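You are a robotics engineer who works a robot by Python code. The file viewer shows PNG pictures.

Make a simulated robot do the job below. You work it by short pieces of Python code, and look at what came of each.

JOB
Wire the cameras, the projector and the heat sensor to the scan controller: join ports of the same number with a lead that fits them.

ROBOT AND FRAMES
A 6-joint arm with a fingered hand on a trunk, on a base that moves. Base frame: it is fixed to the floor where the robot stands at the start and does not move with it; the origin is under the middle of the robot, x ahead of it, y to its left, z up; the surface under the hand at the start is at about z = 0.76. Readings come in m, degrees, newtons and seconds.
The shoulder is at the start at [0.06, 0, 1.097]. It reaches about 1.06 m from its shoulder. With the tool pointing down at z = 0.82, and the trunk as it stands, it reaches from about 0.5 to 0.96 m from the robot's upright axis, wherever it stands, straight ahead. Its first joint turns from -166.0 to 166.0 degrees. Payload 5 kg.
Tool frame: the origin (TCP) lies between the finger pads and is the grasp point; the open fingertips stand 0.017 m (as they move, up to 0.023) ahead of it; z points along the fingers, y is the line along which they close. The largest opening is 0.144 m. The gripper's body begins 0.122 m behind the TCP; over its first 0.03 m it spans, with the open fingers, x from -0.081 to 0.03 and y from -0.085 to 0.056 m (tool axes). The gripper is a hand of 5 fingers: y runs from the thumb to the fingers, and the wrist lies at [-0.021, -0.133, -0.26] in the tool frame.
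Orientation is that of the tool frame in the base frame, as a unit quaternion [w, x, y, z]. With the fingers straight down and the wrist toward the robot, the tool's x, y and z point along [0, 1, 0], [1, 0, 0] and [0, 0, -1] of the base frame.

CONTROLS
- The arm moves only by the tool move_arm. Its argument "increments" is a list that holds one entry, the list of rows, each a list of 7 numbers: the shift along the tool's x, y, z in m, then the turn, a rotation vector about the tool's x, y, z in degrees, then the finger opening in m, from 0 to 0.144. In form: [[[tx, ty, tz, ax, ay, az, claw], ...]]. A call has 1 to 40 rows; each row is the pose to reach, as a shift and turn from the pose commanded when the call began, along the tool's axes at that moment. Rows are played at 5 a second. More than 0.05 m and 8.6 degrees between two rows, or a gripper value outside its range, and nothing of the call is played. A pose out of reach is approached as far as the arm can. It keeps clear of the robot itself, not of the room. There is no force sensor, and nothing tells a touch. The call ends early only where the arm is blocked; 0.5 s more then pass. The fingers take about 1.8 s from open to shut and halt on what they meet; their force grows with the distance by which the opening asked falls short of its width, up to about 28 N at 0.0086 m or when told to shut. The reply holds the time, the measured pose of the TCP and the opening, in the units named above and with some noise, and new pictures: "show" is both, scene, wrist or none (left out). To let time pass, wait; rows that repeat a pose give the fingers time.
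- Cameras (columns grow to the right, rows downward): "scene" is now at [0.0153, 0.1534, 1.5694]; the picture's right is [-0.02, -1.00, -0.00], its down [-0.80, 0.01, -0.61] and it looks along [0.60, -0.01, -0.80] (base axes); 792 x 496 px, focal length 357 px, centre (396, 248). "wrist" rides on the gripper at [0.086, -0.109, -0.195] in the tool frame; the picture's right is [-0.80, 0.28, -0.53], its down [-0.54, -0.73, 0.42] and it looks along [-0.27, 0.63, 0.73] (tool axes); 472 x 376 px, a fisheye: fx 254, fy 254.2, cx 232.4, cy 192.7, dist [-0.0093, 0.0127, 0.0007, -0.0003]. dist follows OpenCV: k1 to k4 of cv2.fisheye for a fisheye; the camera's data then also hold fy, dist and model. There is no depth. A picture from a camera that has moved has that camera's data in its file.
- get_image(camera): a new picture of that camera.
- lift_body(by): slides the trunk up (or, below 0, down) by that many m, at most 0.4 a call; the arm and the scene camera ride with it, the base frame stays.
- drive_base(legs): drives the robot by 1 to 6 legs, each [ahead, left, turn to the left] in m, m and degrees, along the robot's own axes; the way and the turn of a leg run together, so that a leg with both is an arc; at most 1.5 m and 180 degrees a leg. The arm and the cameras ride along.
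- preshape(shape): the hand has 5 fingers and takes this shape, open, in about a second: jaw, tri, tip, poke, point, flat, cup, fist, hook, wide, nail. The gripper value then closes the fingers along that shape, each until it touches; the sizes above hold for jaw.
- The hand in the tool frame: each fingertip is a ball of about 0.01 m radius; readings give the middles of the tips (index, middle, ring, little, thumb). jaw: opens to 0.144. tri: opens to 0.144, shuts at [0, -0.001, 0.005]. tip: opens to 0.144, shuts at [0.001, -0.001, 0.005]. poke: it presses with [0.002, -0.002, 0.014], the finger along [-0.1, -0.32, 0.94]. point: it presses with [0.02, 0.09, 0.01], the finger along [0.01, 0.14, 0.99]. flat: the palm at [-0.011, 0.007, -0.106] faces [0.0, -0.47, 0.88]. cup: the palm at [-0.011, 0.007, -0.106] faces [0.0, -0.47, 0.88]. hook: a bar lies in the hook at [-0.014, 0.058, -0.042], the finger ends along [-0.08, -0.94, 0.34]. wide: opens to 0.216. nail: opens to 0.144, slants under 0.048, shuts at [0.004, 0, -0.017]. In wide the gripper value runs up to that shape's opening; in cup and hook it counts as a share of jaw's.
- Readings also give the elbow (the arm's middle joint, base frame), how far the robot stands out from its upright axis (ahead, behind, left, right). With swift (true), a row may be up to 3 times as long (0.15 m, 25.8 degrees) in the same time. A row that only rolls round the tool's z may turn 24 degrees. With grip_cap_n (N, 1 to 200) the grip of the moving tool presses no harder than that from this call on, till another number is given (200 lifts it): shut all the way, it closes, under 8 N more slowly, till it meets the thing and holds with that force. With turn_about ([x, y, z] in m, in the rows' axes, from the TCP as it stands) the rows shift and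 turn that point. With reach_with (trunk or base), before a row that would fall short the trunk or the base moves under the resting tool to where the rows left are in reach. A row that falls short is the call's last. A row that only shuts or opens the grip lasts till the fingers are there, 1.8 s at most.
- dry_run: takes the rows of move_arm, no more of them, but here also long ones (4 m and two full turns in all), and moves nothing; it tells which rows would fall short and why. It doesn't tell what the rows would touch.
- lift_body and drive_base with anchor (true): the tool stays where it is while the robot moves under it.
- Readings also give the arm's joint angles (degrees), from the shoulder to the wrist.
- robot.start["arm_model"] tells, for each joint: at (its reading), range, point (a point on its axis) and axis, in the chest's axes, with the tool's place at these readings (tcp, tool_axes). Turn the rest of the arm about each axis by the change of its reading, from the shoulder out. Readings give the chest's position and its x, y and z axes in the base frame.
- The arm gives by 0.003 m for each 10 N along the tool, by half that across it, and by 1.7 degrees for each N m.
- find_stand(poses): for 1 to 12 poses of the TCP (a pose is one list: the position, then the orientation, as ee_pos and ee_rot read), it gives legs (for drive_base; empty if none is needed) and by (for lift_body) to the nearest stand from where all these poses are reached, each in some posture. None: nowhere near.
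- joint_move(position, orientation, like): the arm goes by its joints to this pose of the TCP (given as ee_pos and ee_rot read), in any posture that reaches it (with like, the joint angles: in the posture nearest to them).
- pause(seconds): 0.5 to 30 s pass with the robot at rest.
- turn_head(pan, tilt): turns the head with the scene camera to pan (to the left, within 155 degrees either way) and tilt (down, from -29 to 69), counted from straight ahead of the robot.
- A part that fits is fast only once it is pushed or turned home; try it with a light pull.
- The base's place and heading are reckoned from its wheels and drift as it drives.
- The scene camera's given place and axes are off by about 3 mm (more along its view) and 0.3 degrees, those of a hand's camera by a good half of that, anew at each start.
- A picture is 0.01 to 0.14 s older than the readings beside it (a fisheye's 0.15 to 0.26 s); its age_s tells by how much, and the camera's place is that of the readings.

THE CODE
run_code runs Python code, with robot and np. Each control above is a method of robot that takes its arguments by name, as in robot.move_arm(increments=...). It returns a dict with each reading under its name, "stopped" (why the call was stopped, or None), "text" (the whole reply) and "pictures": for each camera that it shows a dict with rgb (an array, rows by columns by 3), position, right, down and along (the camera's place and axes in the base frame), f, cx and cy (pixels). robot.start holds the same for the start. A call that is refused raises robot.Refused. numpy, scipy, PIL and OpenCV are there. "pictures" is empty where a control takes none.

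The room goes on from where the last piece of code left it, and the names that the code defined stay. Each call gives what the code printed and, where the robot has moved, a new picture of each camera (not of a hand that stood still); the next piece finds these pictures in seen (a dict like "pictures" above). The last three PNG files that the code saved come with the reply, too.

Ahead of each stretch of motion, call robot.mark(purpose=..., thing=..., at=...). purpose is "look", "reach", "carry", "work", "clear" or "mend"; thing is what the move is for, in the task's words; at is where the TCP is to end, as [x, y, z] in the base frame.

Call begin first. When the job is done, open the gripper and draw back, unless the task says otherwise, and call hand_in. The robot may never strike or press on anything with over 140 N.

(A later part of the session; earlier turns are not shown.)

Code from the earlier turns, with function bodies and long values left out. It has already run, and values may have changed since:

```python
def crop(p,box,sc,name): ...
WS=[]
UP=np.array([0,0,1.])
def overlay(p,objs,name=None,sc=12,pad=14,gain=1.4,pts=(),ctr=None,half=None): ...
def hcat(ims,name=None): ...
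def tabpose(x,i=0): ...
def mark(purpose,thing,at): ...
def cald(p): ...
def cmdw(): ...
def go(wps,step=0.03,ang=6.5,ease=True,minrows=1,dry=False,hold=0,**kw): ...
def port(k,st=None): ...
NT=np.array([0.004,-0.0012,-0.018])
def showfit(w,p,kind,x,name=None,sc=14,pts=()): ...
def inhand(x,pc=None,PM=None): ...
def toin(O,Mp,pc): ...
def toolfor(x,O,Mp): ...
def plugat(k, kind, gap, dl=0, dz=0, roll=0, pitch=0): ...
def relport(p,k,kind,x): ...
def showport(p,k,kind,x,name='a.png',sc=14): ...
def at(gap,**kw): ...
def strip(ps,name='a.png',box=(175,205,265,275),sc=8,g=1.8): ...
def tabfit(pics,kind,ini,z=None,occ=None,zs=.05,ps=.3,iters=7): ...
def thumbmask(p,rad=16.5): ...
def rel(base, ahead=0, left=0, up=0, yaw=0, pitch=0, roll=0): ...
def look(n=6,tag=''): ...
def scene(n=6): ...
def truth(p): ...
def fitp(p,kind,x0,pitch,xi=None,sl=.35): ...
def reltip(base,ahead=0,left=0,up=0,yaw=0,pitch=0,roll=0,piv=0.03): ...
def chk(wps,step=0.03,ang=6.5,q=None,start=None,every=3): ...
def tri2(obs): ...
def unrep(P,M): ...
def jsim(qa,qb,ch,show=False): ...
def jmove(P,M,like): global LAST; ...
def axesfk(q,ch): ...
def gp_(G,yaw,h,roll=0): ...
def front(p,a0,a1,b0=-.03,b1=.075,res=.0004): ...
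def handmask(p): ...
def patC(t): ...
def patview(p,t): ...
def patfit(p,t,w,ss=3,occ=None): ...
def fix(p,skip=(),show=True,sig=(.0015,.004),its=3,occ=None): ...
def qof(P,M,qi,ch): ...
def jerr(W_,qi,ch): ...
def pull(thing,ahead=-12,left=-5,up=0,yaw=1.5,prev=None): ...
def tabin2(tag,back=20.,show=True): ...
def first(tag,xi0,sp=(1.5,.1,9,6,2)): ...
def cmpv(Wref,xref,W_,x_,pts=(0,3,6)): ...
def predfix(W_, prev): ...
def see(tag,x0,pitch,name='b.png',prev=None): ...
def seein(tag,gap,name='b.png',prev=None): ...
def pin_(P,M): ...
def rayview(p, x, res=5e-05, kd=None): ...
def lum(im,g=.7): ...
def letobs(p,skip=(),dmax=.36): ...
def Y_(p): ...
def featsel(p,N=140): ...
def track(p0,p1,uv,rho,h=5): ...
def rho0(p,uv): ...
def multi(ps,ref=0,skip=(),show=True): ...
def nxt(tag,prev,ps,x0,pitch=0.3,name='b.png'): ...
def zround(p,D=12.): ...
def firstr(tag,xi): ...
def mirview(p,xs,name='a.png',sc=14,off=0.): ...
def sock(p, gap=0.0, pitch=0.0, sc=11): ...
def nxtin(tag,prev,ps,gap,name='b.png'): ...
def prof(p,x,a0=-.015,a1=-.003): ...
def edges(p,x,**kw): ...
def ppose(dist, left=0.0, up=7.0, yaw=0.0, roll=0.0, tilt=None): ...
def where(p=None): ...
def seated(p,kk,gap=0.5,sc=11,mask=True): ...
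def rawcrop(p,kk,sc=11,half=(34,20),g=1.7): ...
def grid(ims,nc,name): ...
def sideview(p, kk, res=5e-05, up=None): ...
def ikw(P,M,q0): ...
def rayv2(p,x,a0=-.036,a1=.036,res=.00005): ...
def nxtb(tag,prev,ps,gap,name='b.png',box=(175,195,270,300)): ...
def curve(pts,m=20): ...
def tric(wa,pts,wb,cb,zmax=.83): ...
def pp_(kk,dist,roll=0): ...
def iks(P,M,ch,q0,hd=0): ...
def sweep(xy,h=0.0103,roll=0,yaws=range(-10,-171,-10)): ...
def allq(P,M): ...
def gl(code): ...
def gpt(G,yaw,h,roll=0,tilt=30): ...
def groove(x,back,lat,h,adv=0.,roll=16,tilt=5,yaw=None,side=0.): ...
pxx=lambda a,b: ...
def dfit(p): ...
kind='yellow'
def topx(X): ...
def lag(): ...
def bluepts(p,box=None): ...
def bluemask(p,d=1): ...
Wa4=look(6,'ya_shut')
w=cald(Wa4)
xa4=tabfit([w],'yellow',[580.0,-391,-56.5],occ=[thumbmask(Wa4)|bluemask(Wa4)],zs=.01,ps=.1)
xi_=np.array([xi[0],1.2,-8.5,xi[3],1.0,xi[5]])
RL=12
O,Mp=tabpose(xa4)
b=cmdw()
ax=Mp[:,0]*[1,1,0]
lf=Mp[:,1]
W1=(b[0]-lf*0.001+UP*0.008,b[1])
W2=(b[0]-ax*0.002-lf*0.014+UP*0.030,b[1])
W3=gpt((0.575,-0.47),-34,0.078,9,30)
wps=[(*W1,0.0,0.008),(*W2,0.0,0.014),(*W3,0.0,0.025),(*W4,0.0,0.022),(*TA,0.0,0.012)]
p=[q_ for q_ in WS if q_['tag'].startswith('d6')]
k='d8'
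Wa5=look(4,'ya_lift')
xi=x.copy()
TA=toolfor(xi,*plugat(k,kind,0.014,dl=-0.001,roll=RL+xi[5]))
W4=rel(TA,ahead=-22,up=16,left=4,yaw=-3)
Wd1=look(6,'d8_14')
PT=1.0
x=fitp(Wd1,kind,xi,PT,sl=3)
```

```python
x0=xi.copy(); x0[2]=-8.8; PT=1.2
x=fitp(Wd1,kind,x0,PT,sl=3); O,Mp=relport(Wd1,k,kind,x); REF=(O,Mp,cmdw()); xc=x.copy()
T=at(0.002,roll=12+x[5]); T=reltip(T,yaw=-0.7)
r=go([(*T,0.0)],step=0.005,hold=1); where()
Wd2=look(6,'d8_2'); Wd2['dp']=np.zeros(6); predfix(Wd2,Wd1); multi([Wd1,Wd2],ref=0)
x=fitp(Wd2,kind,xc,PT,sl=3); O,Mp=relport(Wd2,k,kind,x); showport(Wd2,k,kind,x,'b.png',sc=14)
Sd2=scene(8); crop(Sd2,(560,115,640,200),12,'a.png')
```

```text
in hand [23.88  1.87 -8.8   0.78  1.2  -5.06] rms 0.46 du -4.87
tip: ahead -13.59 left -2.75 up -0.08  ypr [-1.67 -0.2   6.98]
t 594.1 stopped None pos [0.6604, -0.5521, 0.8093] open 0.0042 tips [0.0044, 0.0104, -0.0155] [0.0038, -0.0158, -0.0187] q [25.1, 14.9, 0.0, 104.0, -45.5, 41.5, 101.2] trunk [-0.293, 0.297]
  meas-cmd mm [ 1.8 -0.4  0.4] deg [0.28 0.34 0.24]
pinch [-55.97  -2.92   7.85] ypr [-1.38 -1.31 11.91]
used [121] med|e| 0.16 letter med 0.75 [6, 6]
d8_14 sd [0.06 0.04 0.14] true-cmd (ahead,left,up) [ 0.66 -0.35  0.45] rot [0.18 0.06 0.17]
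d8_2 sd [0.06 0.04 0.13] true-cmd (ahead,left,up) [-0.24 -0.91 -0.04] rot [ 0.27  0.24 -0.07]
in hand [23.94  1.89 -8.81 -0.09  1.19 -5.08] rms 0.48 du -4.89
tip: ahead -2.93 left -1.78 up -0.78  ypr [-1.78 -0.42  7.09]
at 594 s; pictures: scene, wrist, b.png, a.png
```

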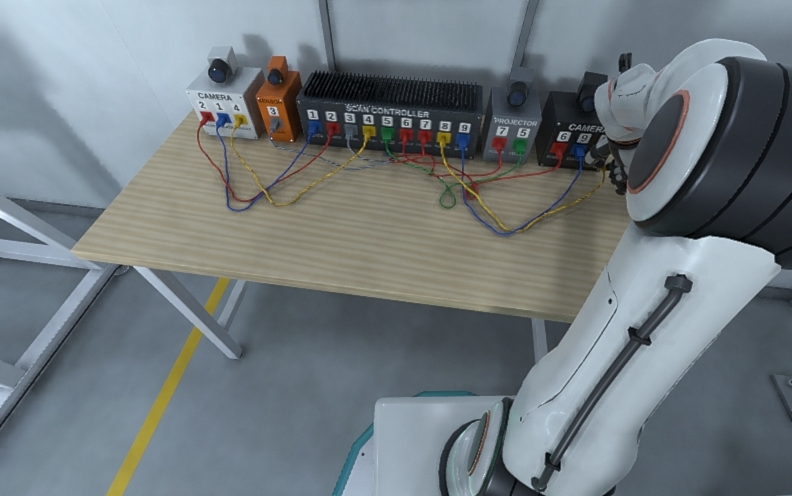

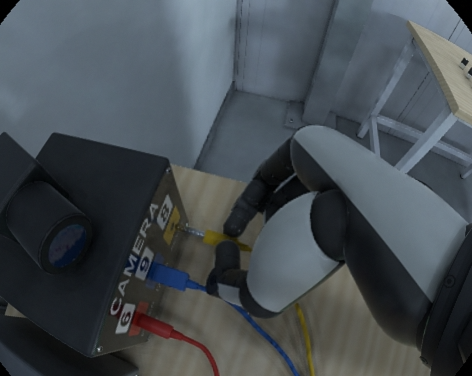

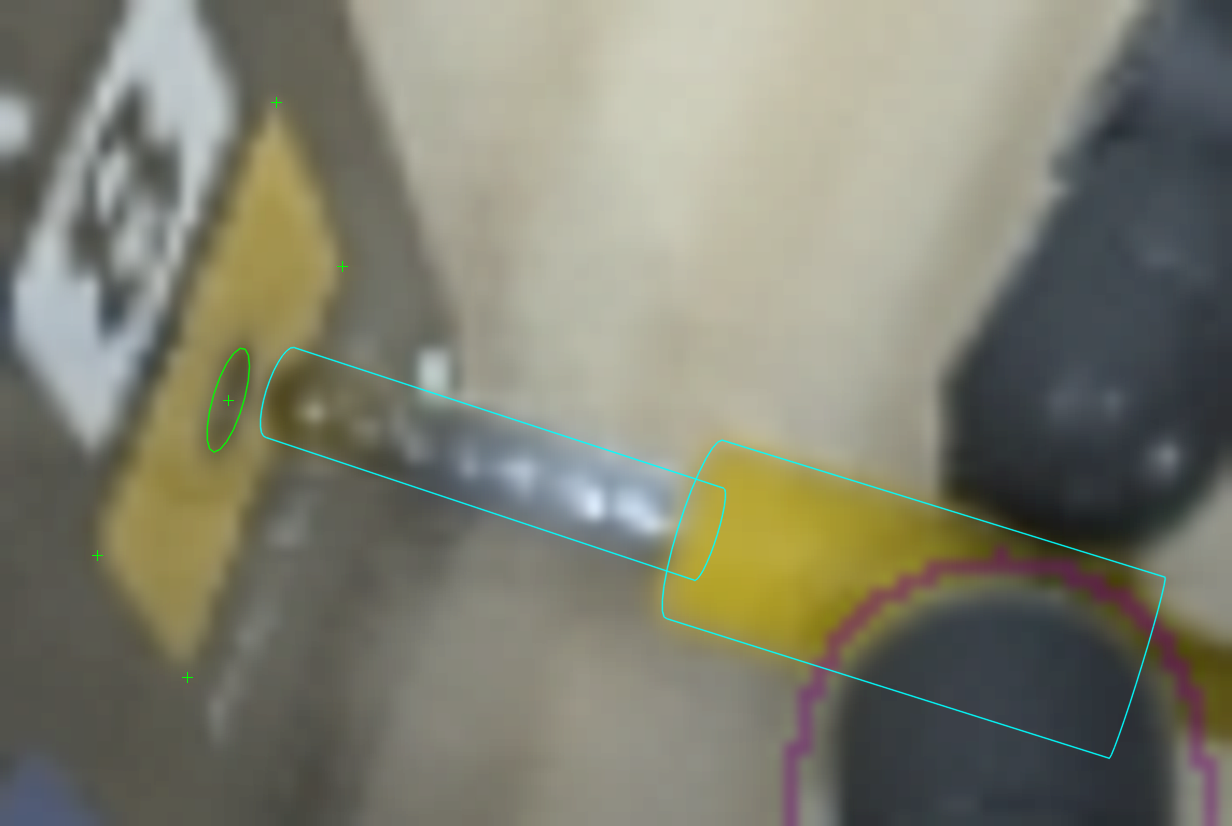

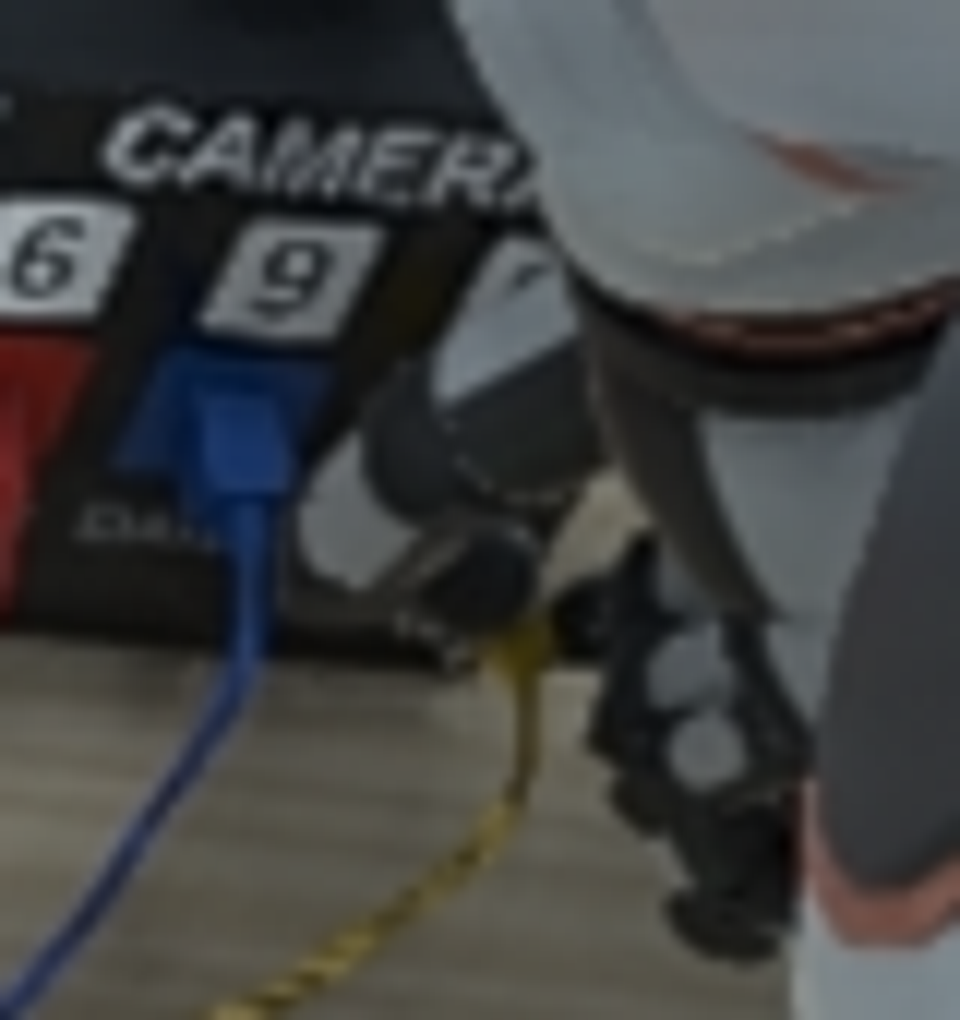

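```python
T=rel(cmdw(),ahead=1.8,left=1.1,up=0.7,yaw=1.0)
r=go([(*T,0.0)],step=0.003,hold=1); where()
Wd3,xc,REF=nxt('d8_1',Wd2,[Wd1,Wd2],x,PT)
```

```text
t 594.6 stopped None pos [0.6613, -0.55, 0.8099] open 0.0042 tips [0.0044, 0.0104, -0.0155] [0.0038, -0.0158, -0.0187] q [25.4, 14.8, 0.0, 104.3, -44.7, 40.2, 100.4] trunk [-0.293, 0.297]
  meas-cmd mm [0.7 0.8 0.3] deg [ 0.15 -0.21  0.36]
pinch [-54.17  -1.82   8.55] ypr [-0.38 -1.31 11.91]
true-cmd (ahead,left,up) [-0.11 -0.81 -0.65] rot [ 0.37 -0.02 -0.11]
in hand [24.1   1.86 -8.8  -0.06  1.21 -5.1 ] rms 0.42 du -4.78
tip: ahead -0.84 left 0.31 up -0.42  ypr [-0.79 -0.13  7.17]
at 595 s; pictures: scene, wrist, b.png, a.png
```

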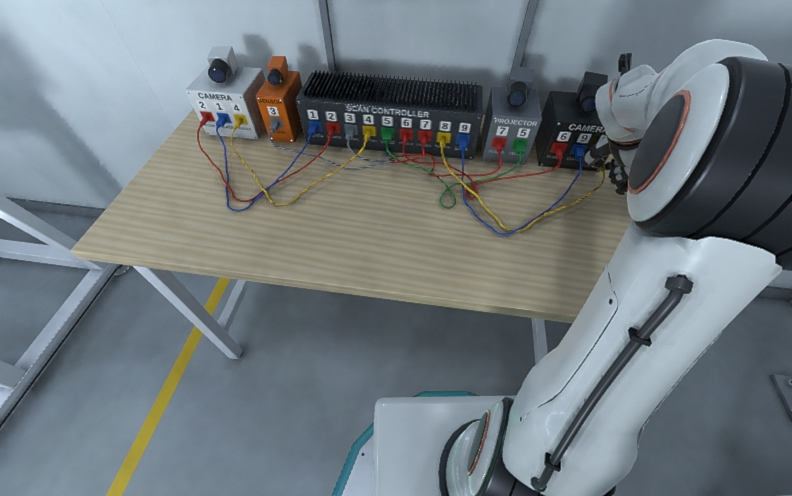

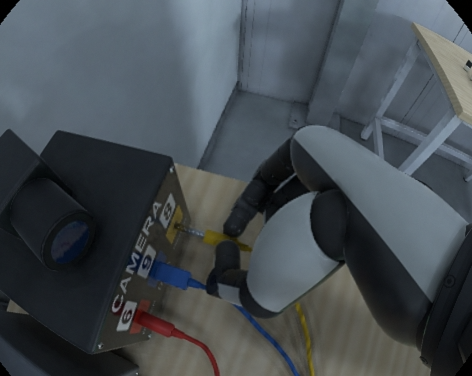

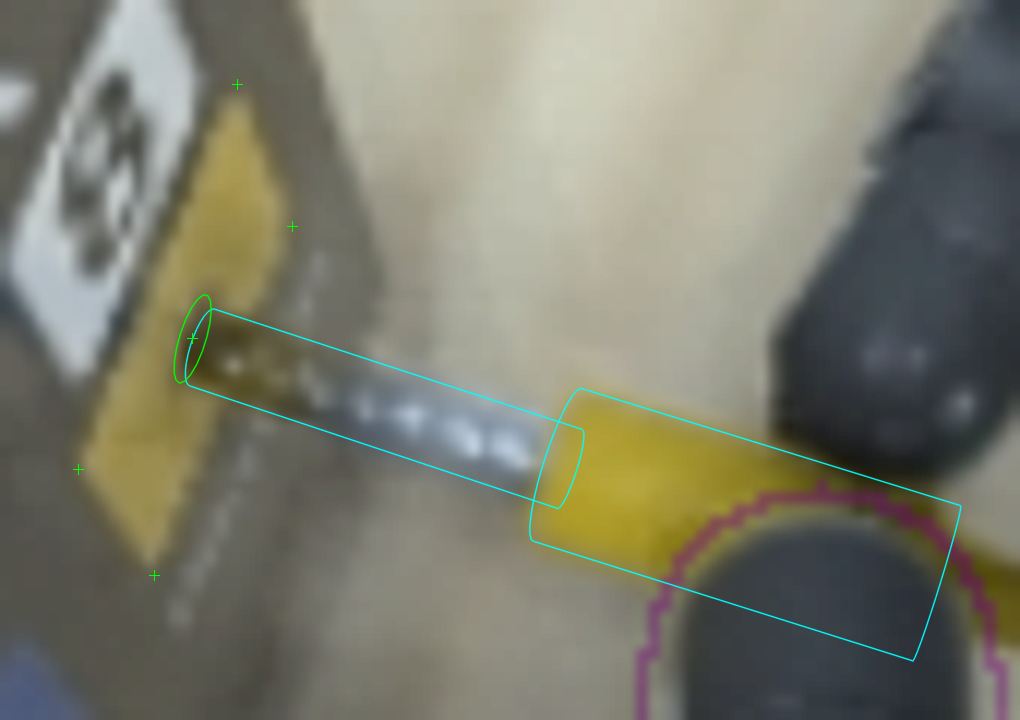

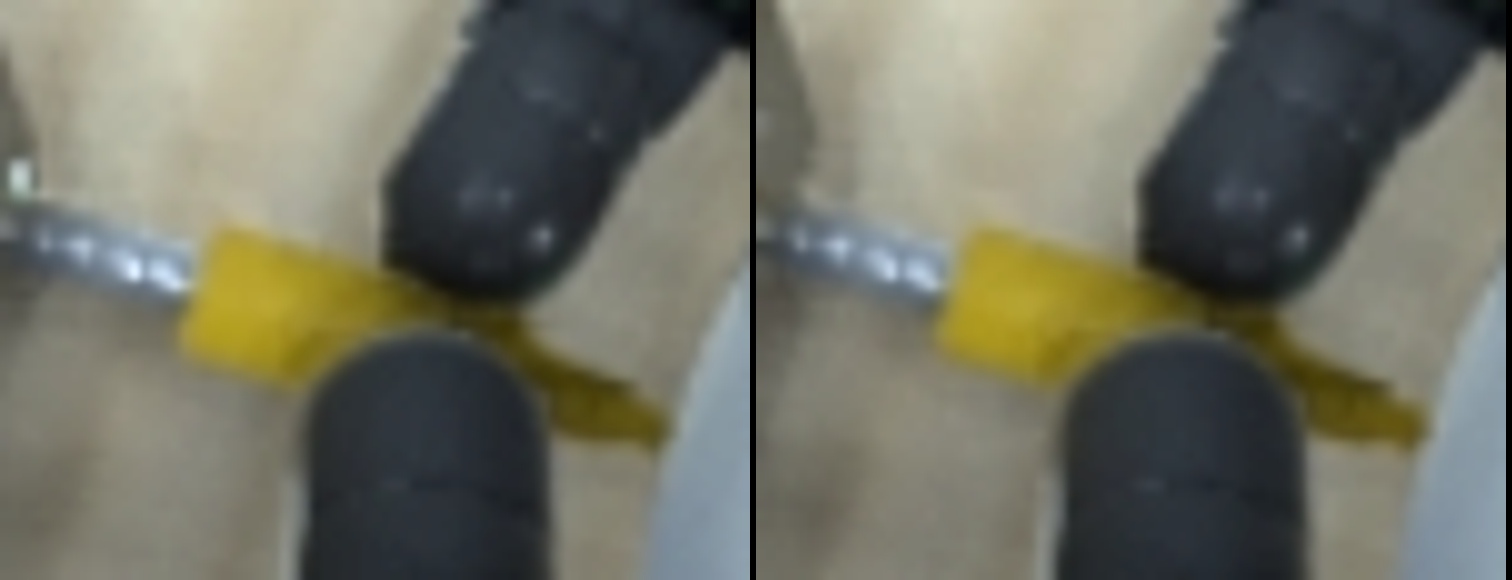

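```python
T=rel(cmdw(),ahead=5.0,left=0.0,up=0.4)
mark('work','yellow lead plug into camera port 8',T[0]+T[1]@NT)
r=go([(*T,0.0)],step=0.0025,hold=1); where()
Wd4,xc,REF=nxt('d8_in',Wd3,[Wd1,Wd2,Wd3],xc,PT); where(Wd4)
```

```text
t 595.9 stopped None pos [0.6655, -0.5514, 0.8091] open 0.0042 tips [0.0044, 0.0104, -0.0155] [0.0038, -0.0158, -0.0187] q [25.2, 15.4, 0.0, 103.4, -44.6, 40.7, 100.1] trunk [-0.293, 0.297]
  meas-cmd mm [ 0.   0.3 -0.9] deg [ 0.26 -0.22  0.39]
pinch [-49.17  -1.82   8.95] ypr [-0.38 -1.31 11.91]
true-cmd (ahead,left,up) [-0.41 -0.47  0.32] rot [ 0.39 -0.11  0.28]
in hand [24.06  2.   -8.8  -1.61  1.2  -5.12] rms 0.55 du -5.09
tip: ahead 3.79 left -0.26 up 0.74  ypr [-1.92 -0.38  7.13]
pinch [-49.57  -2.29   9.27] ypr [-0.09 -1.21 12.3 ]
at 596 s; pictures: scene, wrist, b.png, a.png
```

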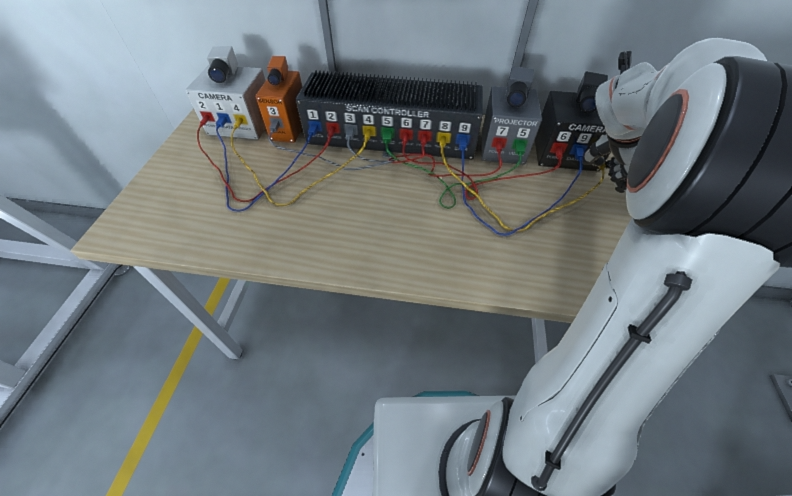

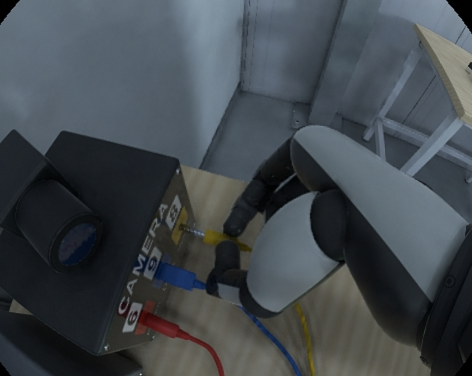

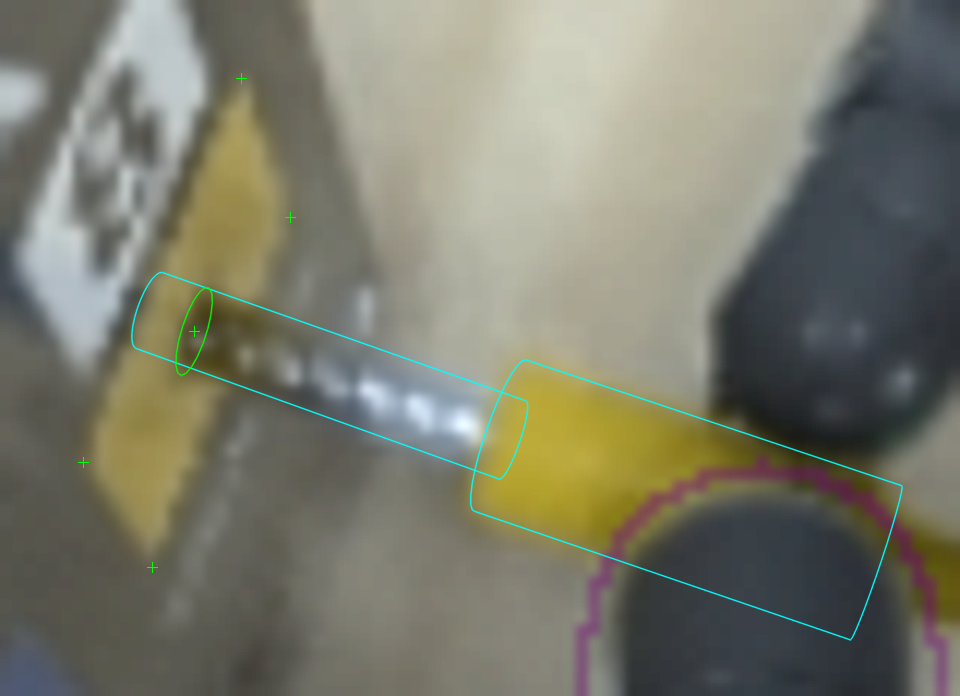

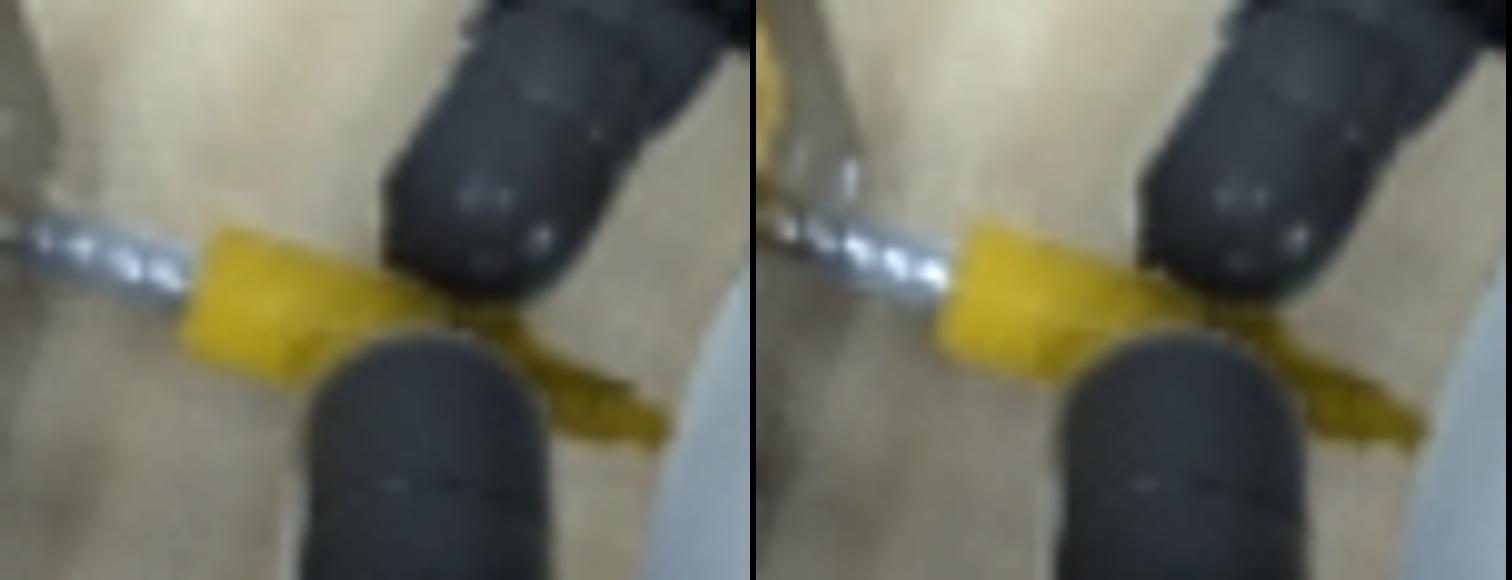

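```python
T=rel(cmdw(),ahead=10.0,left=-0.6,up=0.0)
r=go([(*T,0.0)],step=0.003,hold=1,grip_cap_n=21); where(); print('lag',lag())
Wd5=look(6,'d8_in2'); Wd5['dp']=np.zeros(6); fix(Wd5); multi([Wd1,Wd3,Wd4,Wd5],ref=2,skip=['P'+k],show=False); truth(Wd5); where(Wd5)
xc=fitp(Wd5,kind,xc,PT,sl=3); relport(Wd5,k,kind,xc)
O,Mp=inhand(xc,cald(Wd5)); g0=(port(k)[0]-O)@port(k)[1]*1e3
xs,im=sock(Wd5,g0); hcat([np.array(strip([Wd4,Wd5],None,box=(160,195,270,300),sc=5)),im],'b.png')
```

```text
t 597.6 stopped None pos [0.6745, -0.5543, 0.8097] open 0.0036 tips [0.0073, 0.0107, -0.0152] [0.0024, -0.0148, -0.0179] q [24.9, 16.8, 0.0, 101.4, -45.1, 41.7, 100.1] trunk [-0.293, 0.297]
  meas-cmd mm [-0.7 -0.2 -0.3] deg [-0.05  0.18 -0.03]
pinch [-39.17  -2.42   8.95] ypr [-0.38 -1.31 11.91]
lag -0.6594918158486744
fix d8_in2 6 dp [-0.16 -1.86 -0.09] [-0.06  0.05  0.09] pinch sd [0.06 0.04 0.13] px rms 0.04 []
true-cmd (ahead,left,up) [-1.59 -1.05 -0.36] rot [0.15 0.18 0.07]
pinch [-40.75  -3.47   8.59] ypr [-0.3  -1.49 12.06]
in hand [22.83  1.34 -8.8   0.66  1.2  -5.09] rms 0.56 du -3.10
tip: ahead 11.38 left -0.24 up 0.10  ypr [ 0.09 -0.18  6.98]
socket: gap,left,up,ypr [18.09 -0.01 -0.01  0.69  0.04 -0.01] | in hand [ 22.9   1.1  -9.1   1.3   1.3 -12.1] du -3.1
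at 598 s; pictures: scene, wrist, b.png
```

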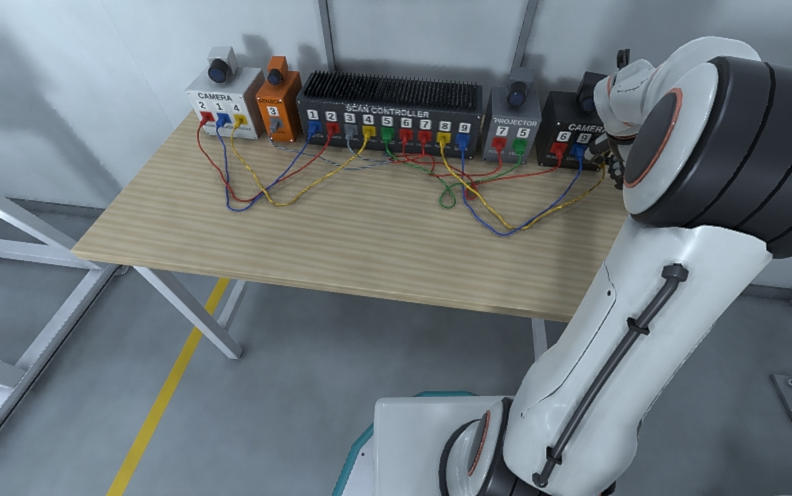

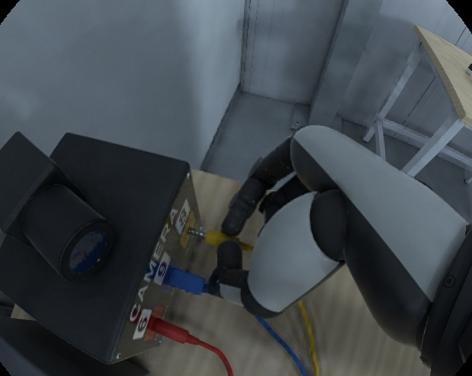

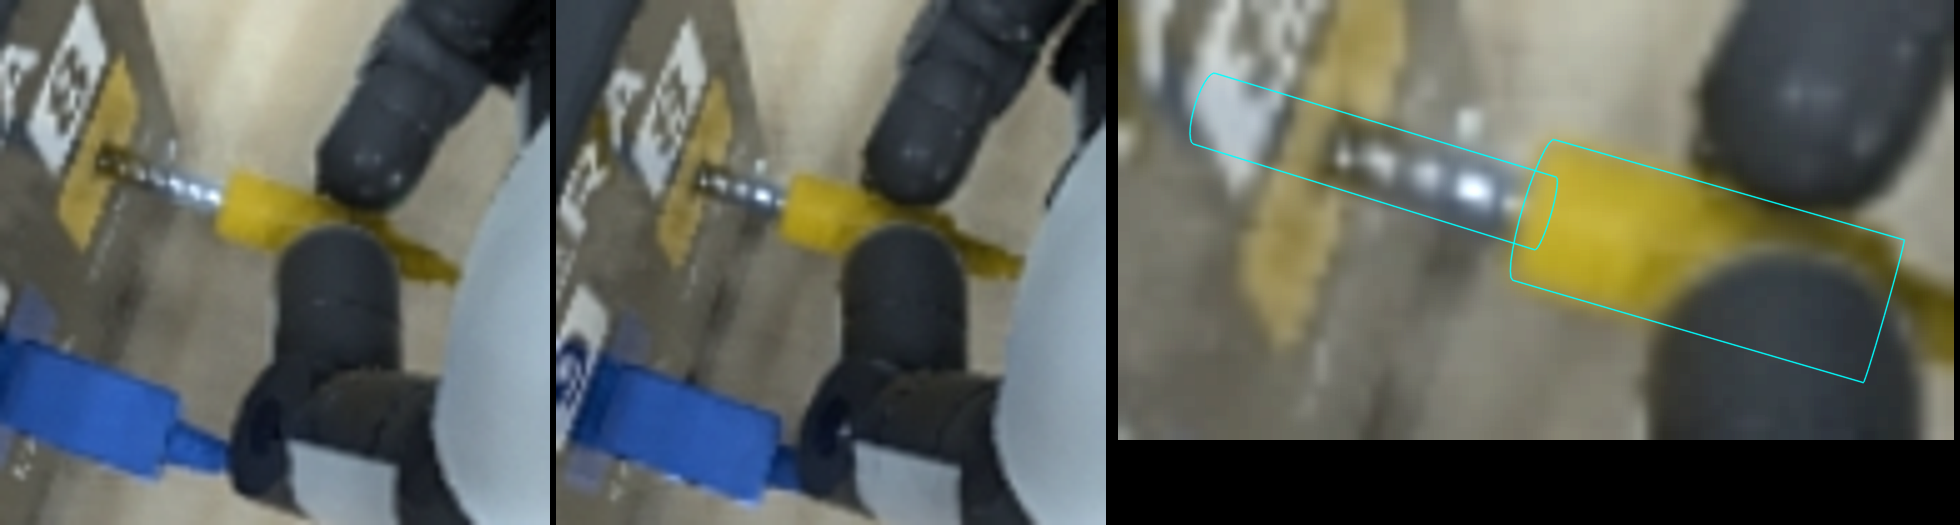

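```python
T=rel(cmdw(),ahead=9.0,left=0.8,up=0.3,yaw=-1.0)
r=go([(*T,0.0)],step=0.003,hold=1,grip_cap_n=22); where(); print('lag',lag())
Wd6=look(6,'d8_in3'); Wd6['dp']=np.zeros(6); fix(Wd6); multi([Wd3,Wd4,Wd5,Wd6],ref=2,skip=['P'+k],show=False); truth(Wd6); where(Wd6)
xc=fitp(Wd6,kind,xc,PT,sl=3); relport(Wd6,k,kind,xc)
O,Mp=inhand(xc,cald(Wd6)); g0=(port(k)[0]-O)@port(k)[1]*1e3
xs,im=sock(Wd6,g0); hcat([np.array(strip([Wd5,Wd6],None,box=(160,195,270,300),sc=5)),im],'b.png')
```

```text
t 599.2 stopped None pos [0.6813, -0.5547, 0.8101] open 0.0044 tips [0.0061, 0.0114, -0.0152] [0.0024, -0.0148, -0.0179] q [24.4, 18.0, 0.0, 99.7, -45.3, 43.2, 100.6] trunk [-0.293, 0.297]
  meas-cmd mm [-2.9  0.3 -0.2] deg [0.4  0.09 0.13]
pinch [-30.17  -1.62   9.25] ypr [-1.38 -1.31 11.91]
lag -2.9371381646106065
fix d8_in3 6 dp [-0.18 -1.14  0.48] [0.03 0.12 0.12] pinch sd [0.07 0.05 0.14] px rms 0.03 [('Pd8', [-0.0, -0.7], np.float64(0.44))]
true-cmd (ahead,left,up) [-3.37 -1.32 -0.36] rot [0.34 0.19 0.1 ]
pinch [-33.53  -2.95   8.89] ypr [-1.27 -1.51 12.25]
in hand [22.23  1.   -8.8   2.17  1.21 -5.1 ] rms 0.63 du -2.18
tip: ahead 18.03 left 0.44 up 0.62  ypr [0.6  0.13 7.2 ]
socket: gap,left,up,ypr [11.5  -0.06  0.01  0.26 -0.01  0.  ] | in hand [ 22.2   0.8  -9.2   1.8   1.1 -12.3] du -2.2
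at 599 s; pictures: scene, wrist, b.png
```

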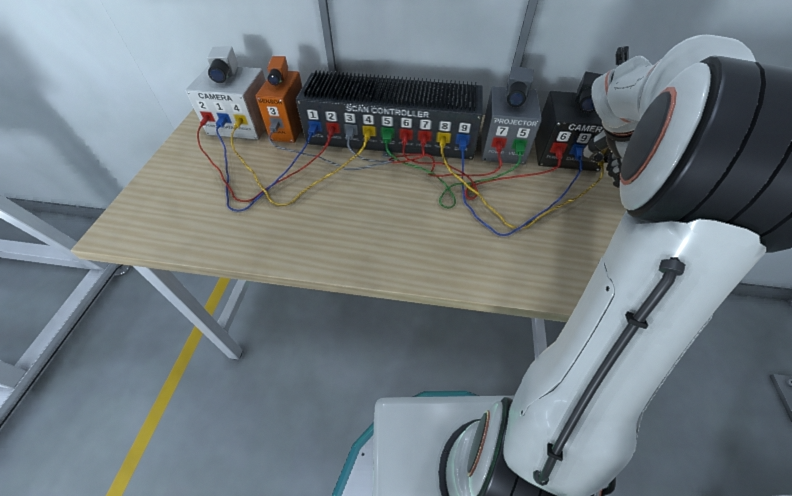

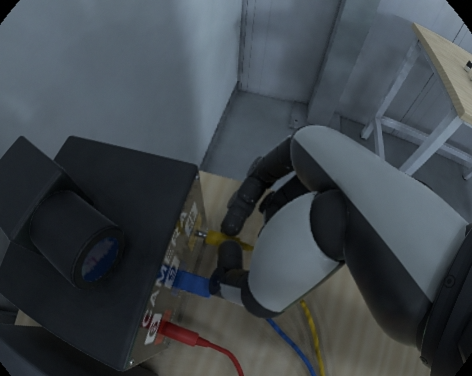

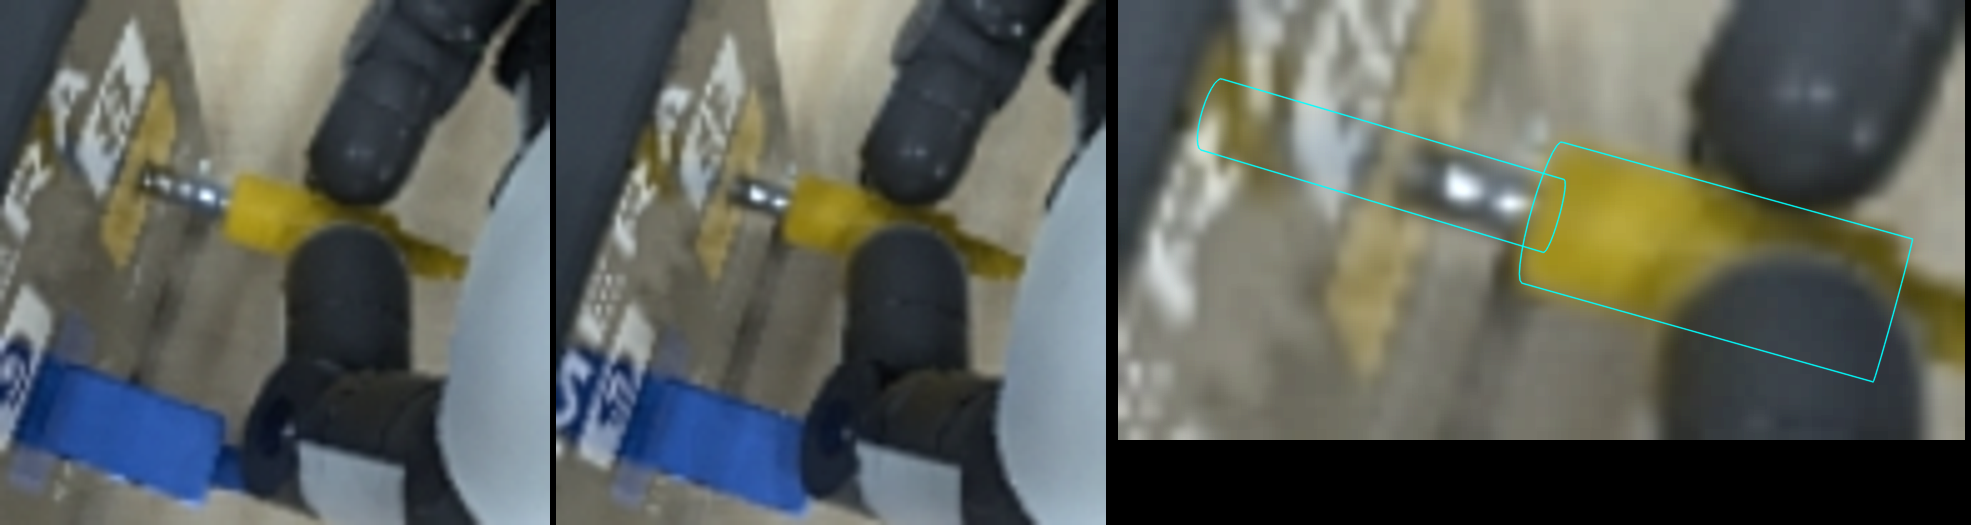

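```python
k='d4'
for p in WS:
    if p['tag'] in ('Wu5','Wu6','Wu7','Wv1','Wv2','Wv3','Wv4','Wv5','Wv6'): print(p['tag'],end=' '); where(p)
k='d8'
grid([seated(p,'d9',mask=False,sc=9) for p in (Wd1,Wd4)]+[seated(p,'d6',mask=False,sc=9) for p in (Wd1,Wd4)],2,'a.png')
```

```text
Wu5 pinch [-17.63  -2.07   8.39] ypr [ 0.02 -3.37 10.41]
Wu6 pinch [-16.23  -2.03   8.09] ypr [-0.22 -3.4  10.45]
Wu7 pinch [-18.58  -2.21   8.29] ypr [ 0.47 -3.28 10.41]
Wv1 pinch [-44.9   42.76  11.19] ypr [ 0.01 -0.18  2.93]
Wv2 pinch [-41.33  43.36   7.55] ypr [-1.42 -0.18  3.08]
Wv3 pinch [-41.06  44.06   7.14] ypr [-1.6  -0.12  3.11]
Wv4 pinch [-41.02  45.48   7.89] ypr [-1.94 -0.23  1.8 ]
Wv5 pinch [-42.87  45.2    7.98] ypr [-0.23 -0.16  2.42]
Wv6 pinch [-43.95  45.39   7.4 ] ypr [-0.16 -0.27  2.3 ]
d8_14 d9 gap,left,up,ypr [ 0.42  0.98  0.01  0.18 -0.06  3.46] sd gap 0.07
d8_in d9 gap,left,up,ypr [ 0.52  0.82  0.02 -0.13 -0.05  3.3 ] sd gap 0.08
d8_14 d6 gap,left,up,ypr [-0.17  0.73  0.12 -2.21 -0.36 -0.26] sd gap 0.11
d8_in d6 gap,left,up,ypr [-0.21  0.6   0.13 -2.53 -0.36  0.06] sd gap 0.11
at 599 s; pictures: a.png
```

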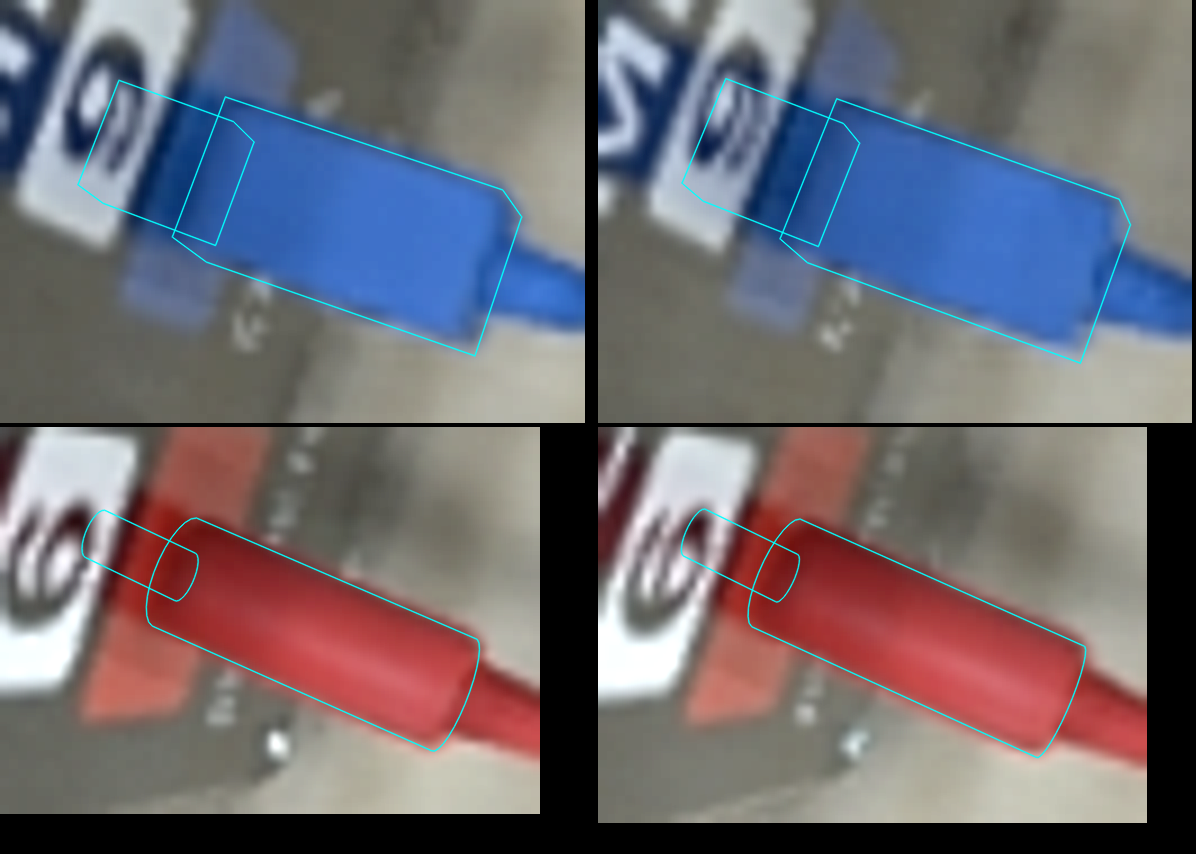

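```python
T=rel(cmdw(),ahead=7.0,left=0.5,up=0.1,yaw=-0.5)
r=go([(*T,0.0)],step=0.003,grip_cap_n=23); print('lag',lag())
if lag()>-6:
    T=rel(cmdw(),ahead=7.0,left=0.6); r=go([(*T,0.0)],step=0.0025,hold=1); print('lag',lag())
where()
Wd7=look(6,'d8_in4'); Wd7['dp']=np.zeros(6); fix(Wd7); multi([Wd4,Wd5,Wd6,Wd7],ref=2,skip=['P'+k],show=False); truth(Wd7); where(Wd7)
xc=fitp(Wd7,kind,xc,PT,sl=3); relport(Wd7,k,kind,xc)
O,Mp=inhand(xc,cald(Wd7)); g0=(port(k)[0]-O)@port(k)[1]*1e3
xs,im=sock(Wd7,g0); hcat([np.array(strip([Wd6,Wd7],None,box=(160,195,270,300),sc=5)),im],'b.png')
```

```text
t 600.5 stopped None pos [0.6877, -0.5551, 0.8103] open 0.0043 tips [0.0061, 0.0114, -0.0152] [0.0031, -0.0144, -0.0182] q [23.9, 19.1, 0.0, 98.2, -46.3, 44.4, 101.4] trunk [-0.293, 0.297]
  meas-cmd mm [-3.5  0.7 -0.1] deg [0.09 0.29 0.08]
lag -3.586063009452302
t 601.8 stopped None pos [0.6926, -0.5563, 0.8098] open 0.004 tips [0.0061, 0.0114, -0.0152] [0.0042, -0.0153, -0.0178] q [23.7, 19.9, 0.0, 97.2, -46.3, 44.7, 101.3] trunk [-0.293, 0.297]
  meas-cmd mm [-5.6  0.1 -0.6] deg [0.08 0.18 0.08]
lag -5.556264441548461
pinch [-16.17  -0.52   9.35] ypr [-1.88 -1.31 11.91]
fix d8_in4 6 dp [ 0.33 -0.08 -0.08] [-0.03  0.    0.17] pinch sd [0.08 0.05 0.2 ] px rms 0.06 [('Ld8', [0.1, 0.8], np.float64(0.4))]
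true-cmd (ahead,left,up) [-5.51 -2.08 -0.27] rot [0.12 0.3  0.08]
pinch [-21.67  -2.61   9.08] ypr [-1.79 -1.62 12.02]
in hand [24.21  1.3  -8.8   1.2   1.2  -5.05] rms 0.42 du -4.06
tip: ahead 31.90 left -0.31 up 0.56  ypr [-0.87 -0.2   6.99]
socket: gap,left,up,ypr [-1.42  0.    0.   -0.47 -0.01 -0.01] | in hand [ 23.3   0.8  -9.5   1.6   1.3 -12.1] du -4.1
at 602 s; pictures: scene, wrist, b.png
```

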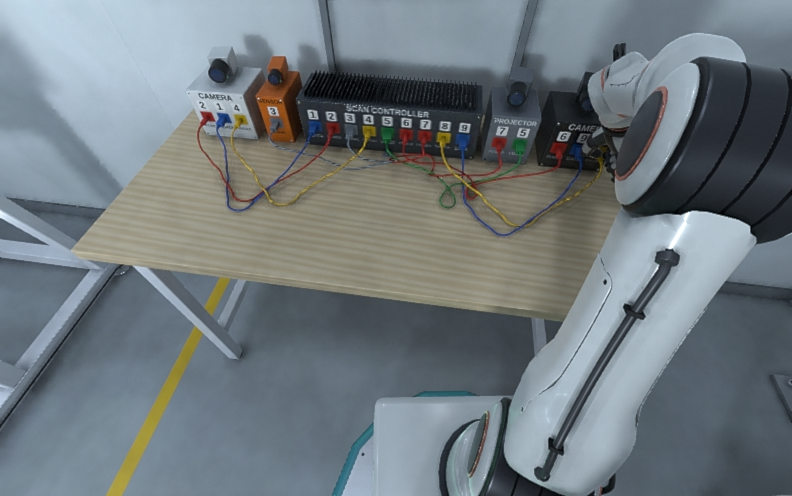

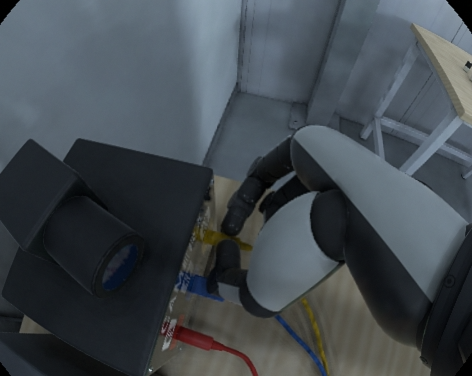

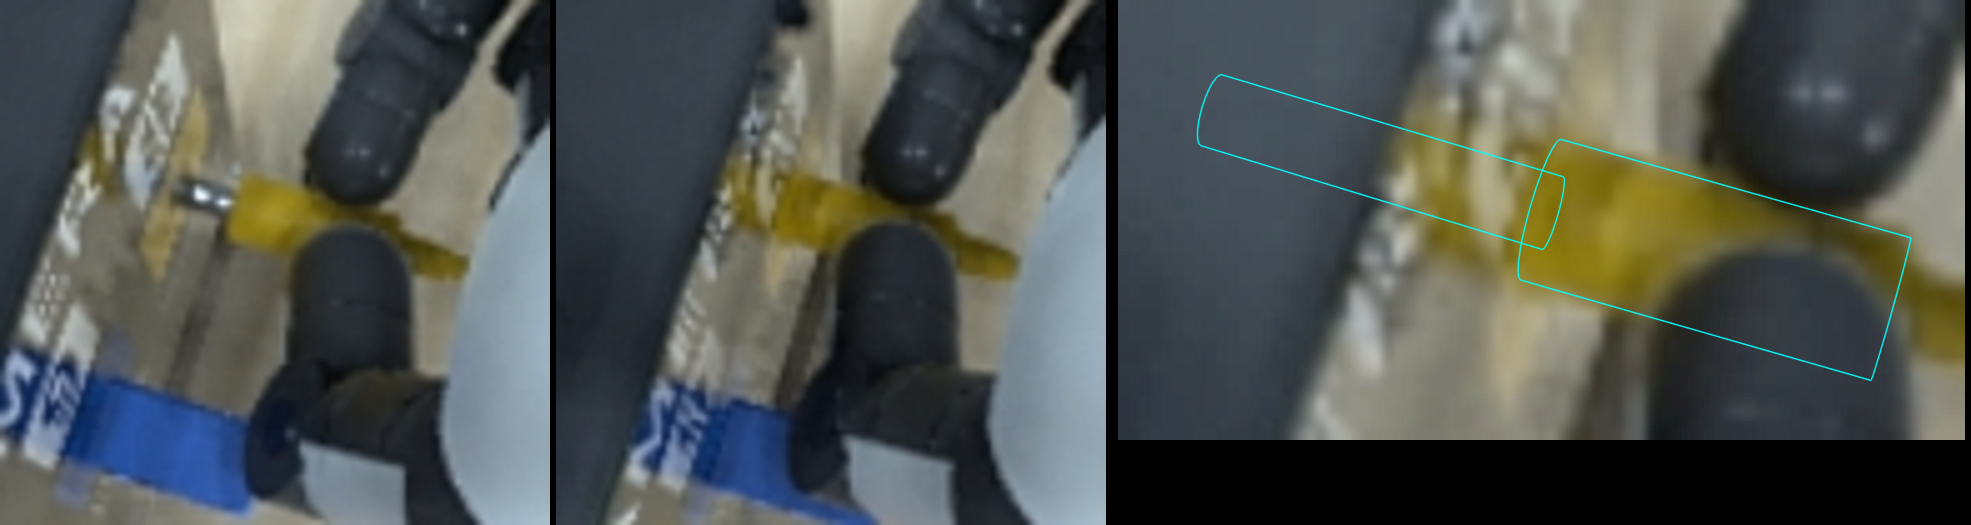

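```python
T=rel(cmdw(),ahead=1.5,left=0.4); r=go([(*T,0.0)],step=0.002,hold=1); print('lag',lag())
Wd8=look(6,'d8_home'); Wd8['dp']=Wd7['dp'].copy(); multi([Wd5,Wd6,Wd7,Wd8],ref=2,skip=['P'+k],show=False); where(Wd7); where(Wd8); xs,im=sock(Wd8,-0.7)
b=cmdw(); T1=rel(b,ahead=-6.5,left=-1.8,yaw=0.8); T2=rel(b,ahead=-11.0,left=-2.6,up=-0.2,yaw=1.2)
mark('work','yellow lead plug in camera port 8: light pull',T2[0]+T2[1]@NT)
r=go([(*T1,0.0)],step=0.005,grip_cap_n=8)
r=go([(*T2,0.0)],step=0.003,hold=1,grip_cap_n=3); where()
Wd9=look(6,'d8_pull'); Wd9['dp']=np.zeros(6); fix(Wd9); multi([Wd5,Wd6,Wd8,Wd9],ref=2,skip=['P'+k],show=False); truth(Wd9); where(Wd9)
xs,im=sock(Wd9,-0.5); hcat([np.array(strip([Wd8,Wd9],None,box=(160,195,270,300),sc=5)),im],'b.png')
```

```text
t 602.5 stopped None pos [0.6948, -0.5555, 0.8092] open 0.004 tips [0.0076, 0.0118, -0.0154] [0.0019, -0.0155, -0.0174] q [23.7, 20.1, 0.0, 96.8, -46.2, 44.9, 101.2] trunk [-0.293, 0.297]
  meas-cmd mm [-5.   0.8 -1.2] deg [ 0.1   0.19 -0.03]
lag -5.028396735163515
pinch [-21.67  -2.63   9.41] ypr [-1.75 -1.58 11.98]
pinch [-20.45  -2.62   9.61] ypr [-1.75 -1.46 11.93]
socket: gap,left,up,ypr [-1.06 -0.01  0.01  0.06 -0.   -0.01] | in hand [ 21.7   0.5  -9.9   2.1   1.1 -12. ] du -3.3
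t 603.4 stopped None pos [0.6943, -0.5555, 0.8092] open 0.004 tips [0.0048, 0.0111, -0.0149] [0.0028, -0.0142, -0.0182] q [24.1, 19.6, 0.0, 97.4, -45.4, 43.7, 100.0] trunk [-0.293, 0.297]
  meas-cmd mm [ 1.3  1.3 -1.2] deg [-0.07  0.22  0.31]
t 604.5 stopped None pos [0.6901, -0.5561, 0.8108] open 0.005 tips [0.0053, 0.0108, -0.0162] [0.0037, -0.016, -0.0178] q [24.4, 19.0, 0.0, 98.3, -45.0, 42.9, 99.4] trunk [-0.293, 0.297]
  meas-cmd mm [1.6 0.7 0.6] deg [-0.12  0.06  0.48]
pinch [-25.67  -2.72   9.15] ypr [-0.68 -1.31 11.91]
fix d8_pull 6 dp [ 0.74 -1.11 -1.61] [0.14 0.03 0.15] pinch sd [0.07 0.05 0.29] px rms 0.21 [('Ld8', [-0.0, 0.6], np.float64(0.45))]
true-cmd (ahead,left,up) [ 1.46 -0.12  0.75] rot [-0.04  0.13  0.53]
pinch [-24.21  -2.84   9.9 ] ypr [-0.15 -1.45 11.87]
socket: gap,left,up,ypr [-1.26  0.03 -0.   -0.63 -0.01 -0.02] | in hand [ 25.7   1.  -10.3  -0.2   1.5 -11.9] du -5.3
at 604 s; pictures: scene, wrist, b.png
```

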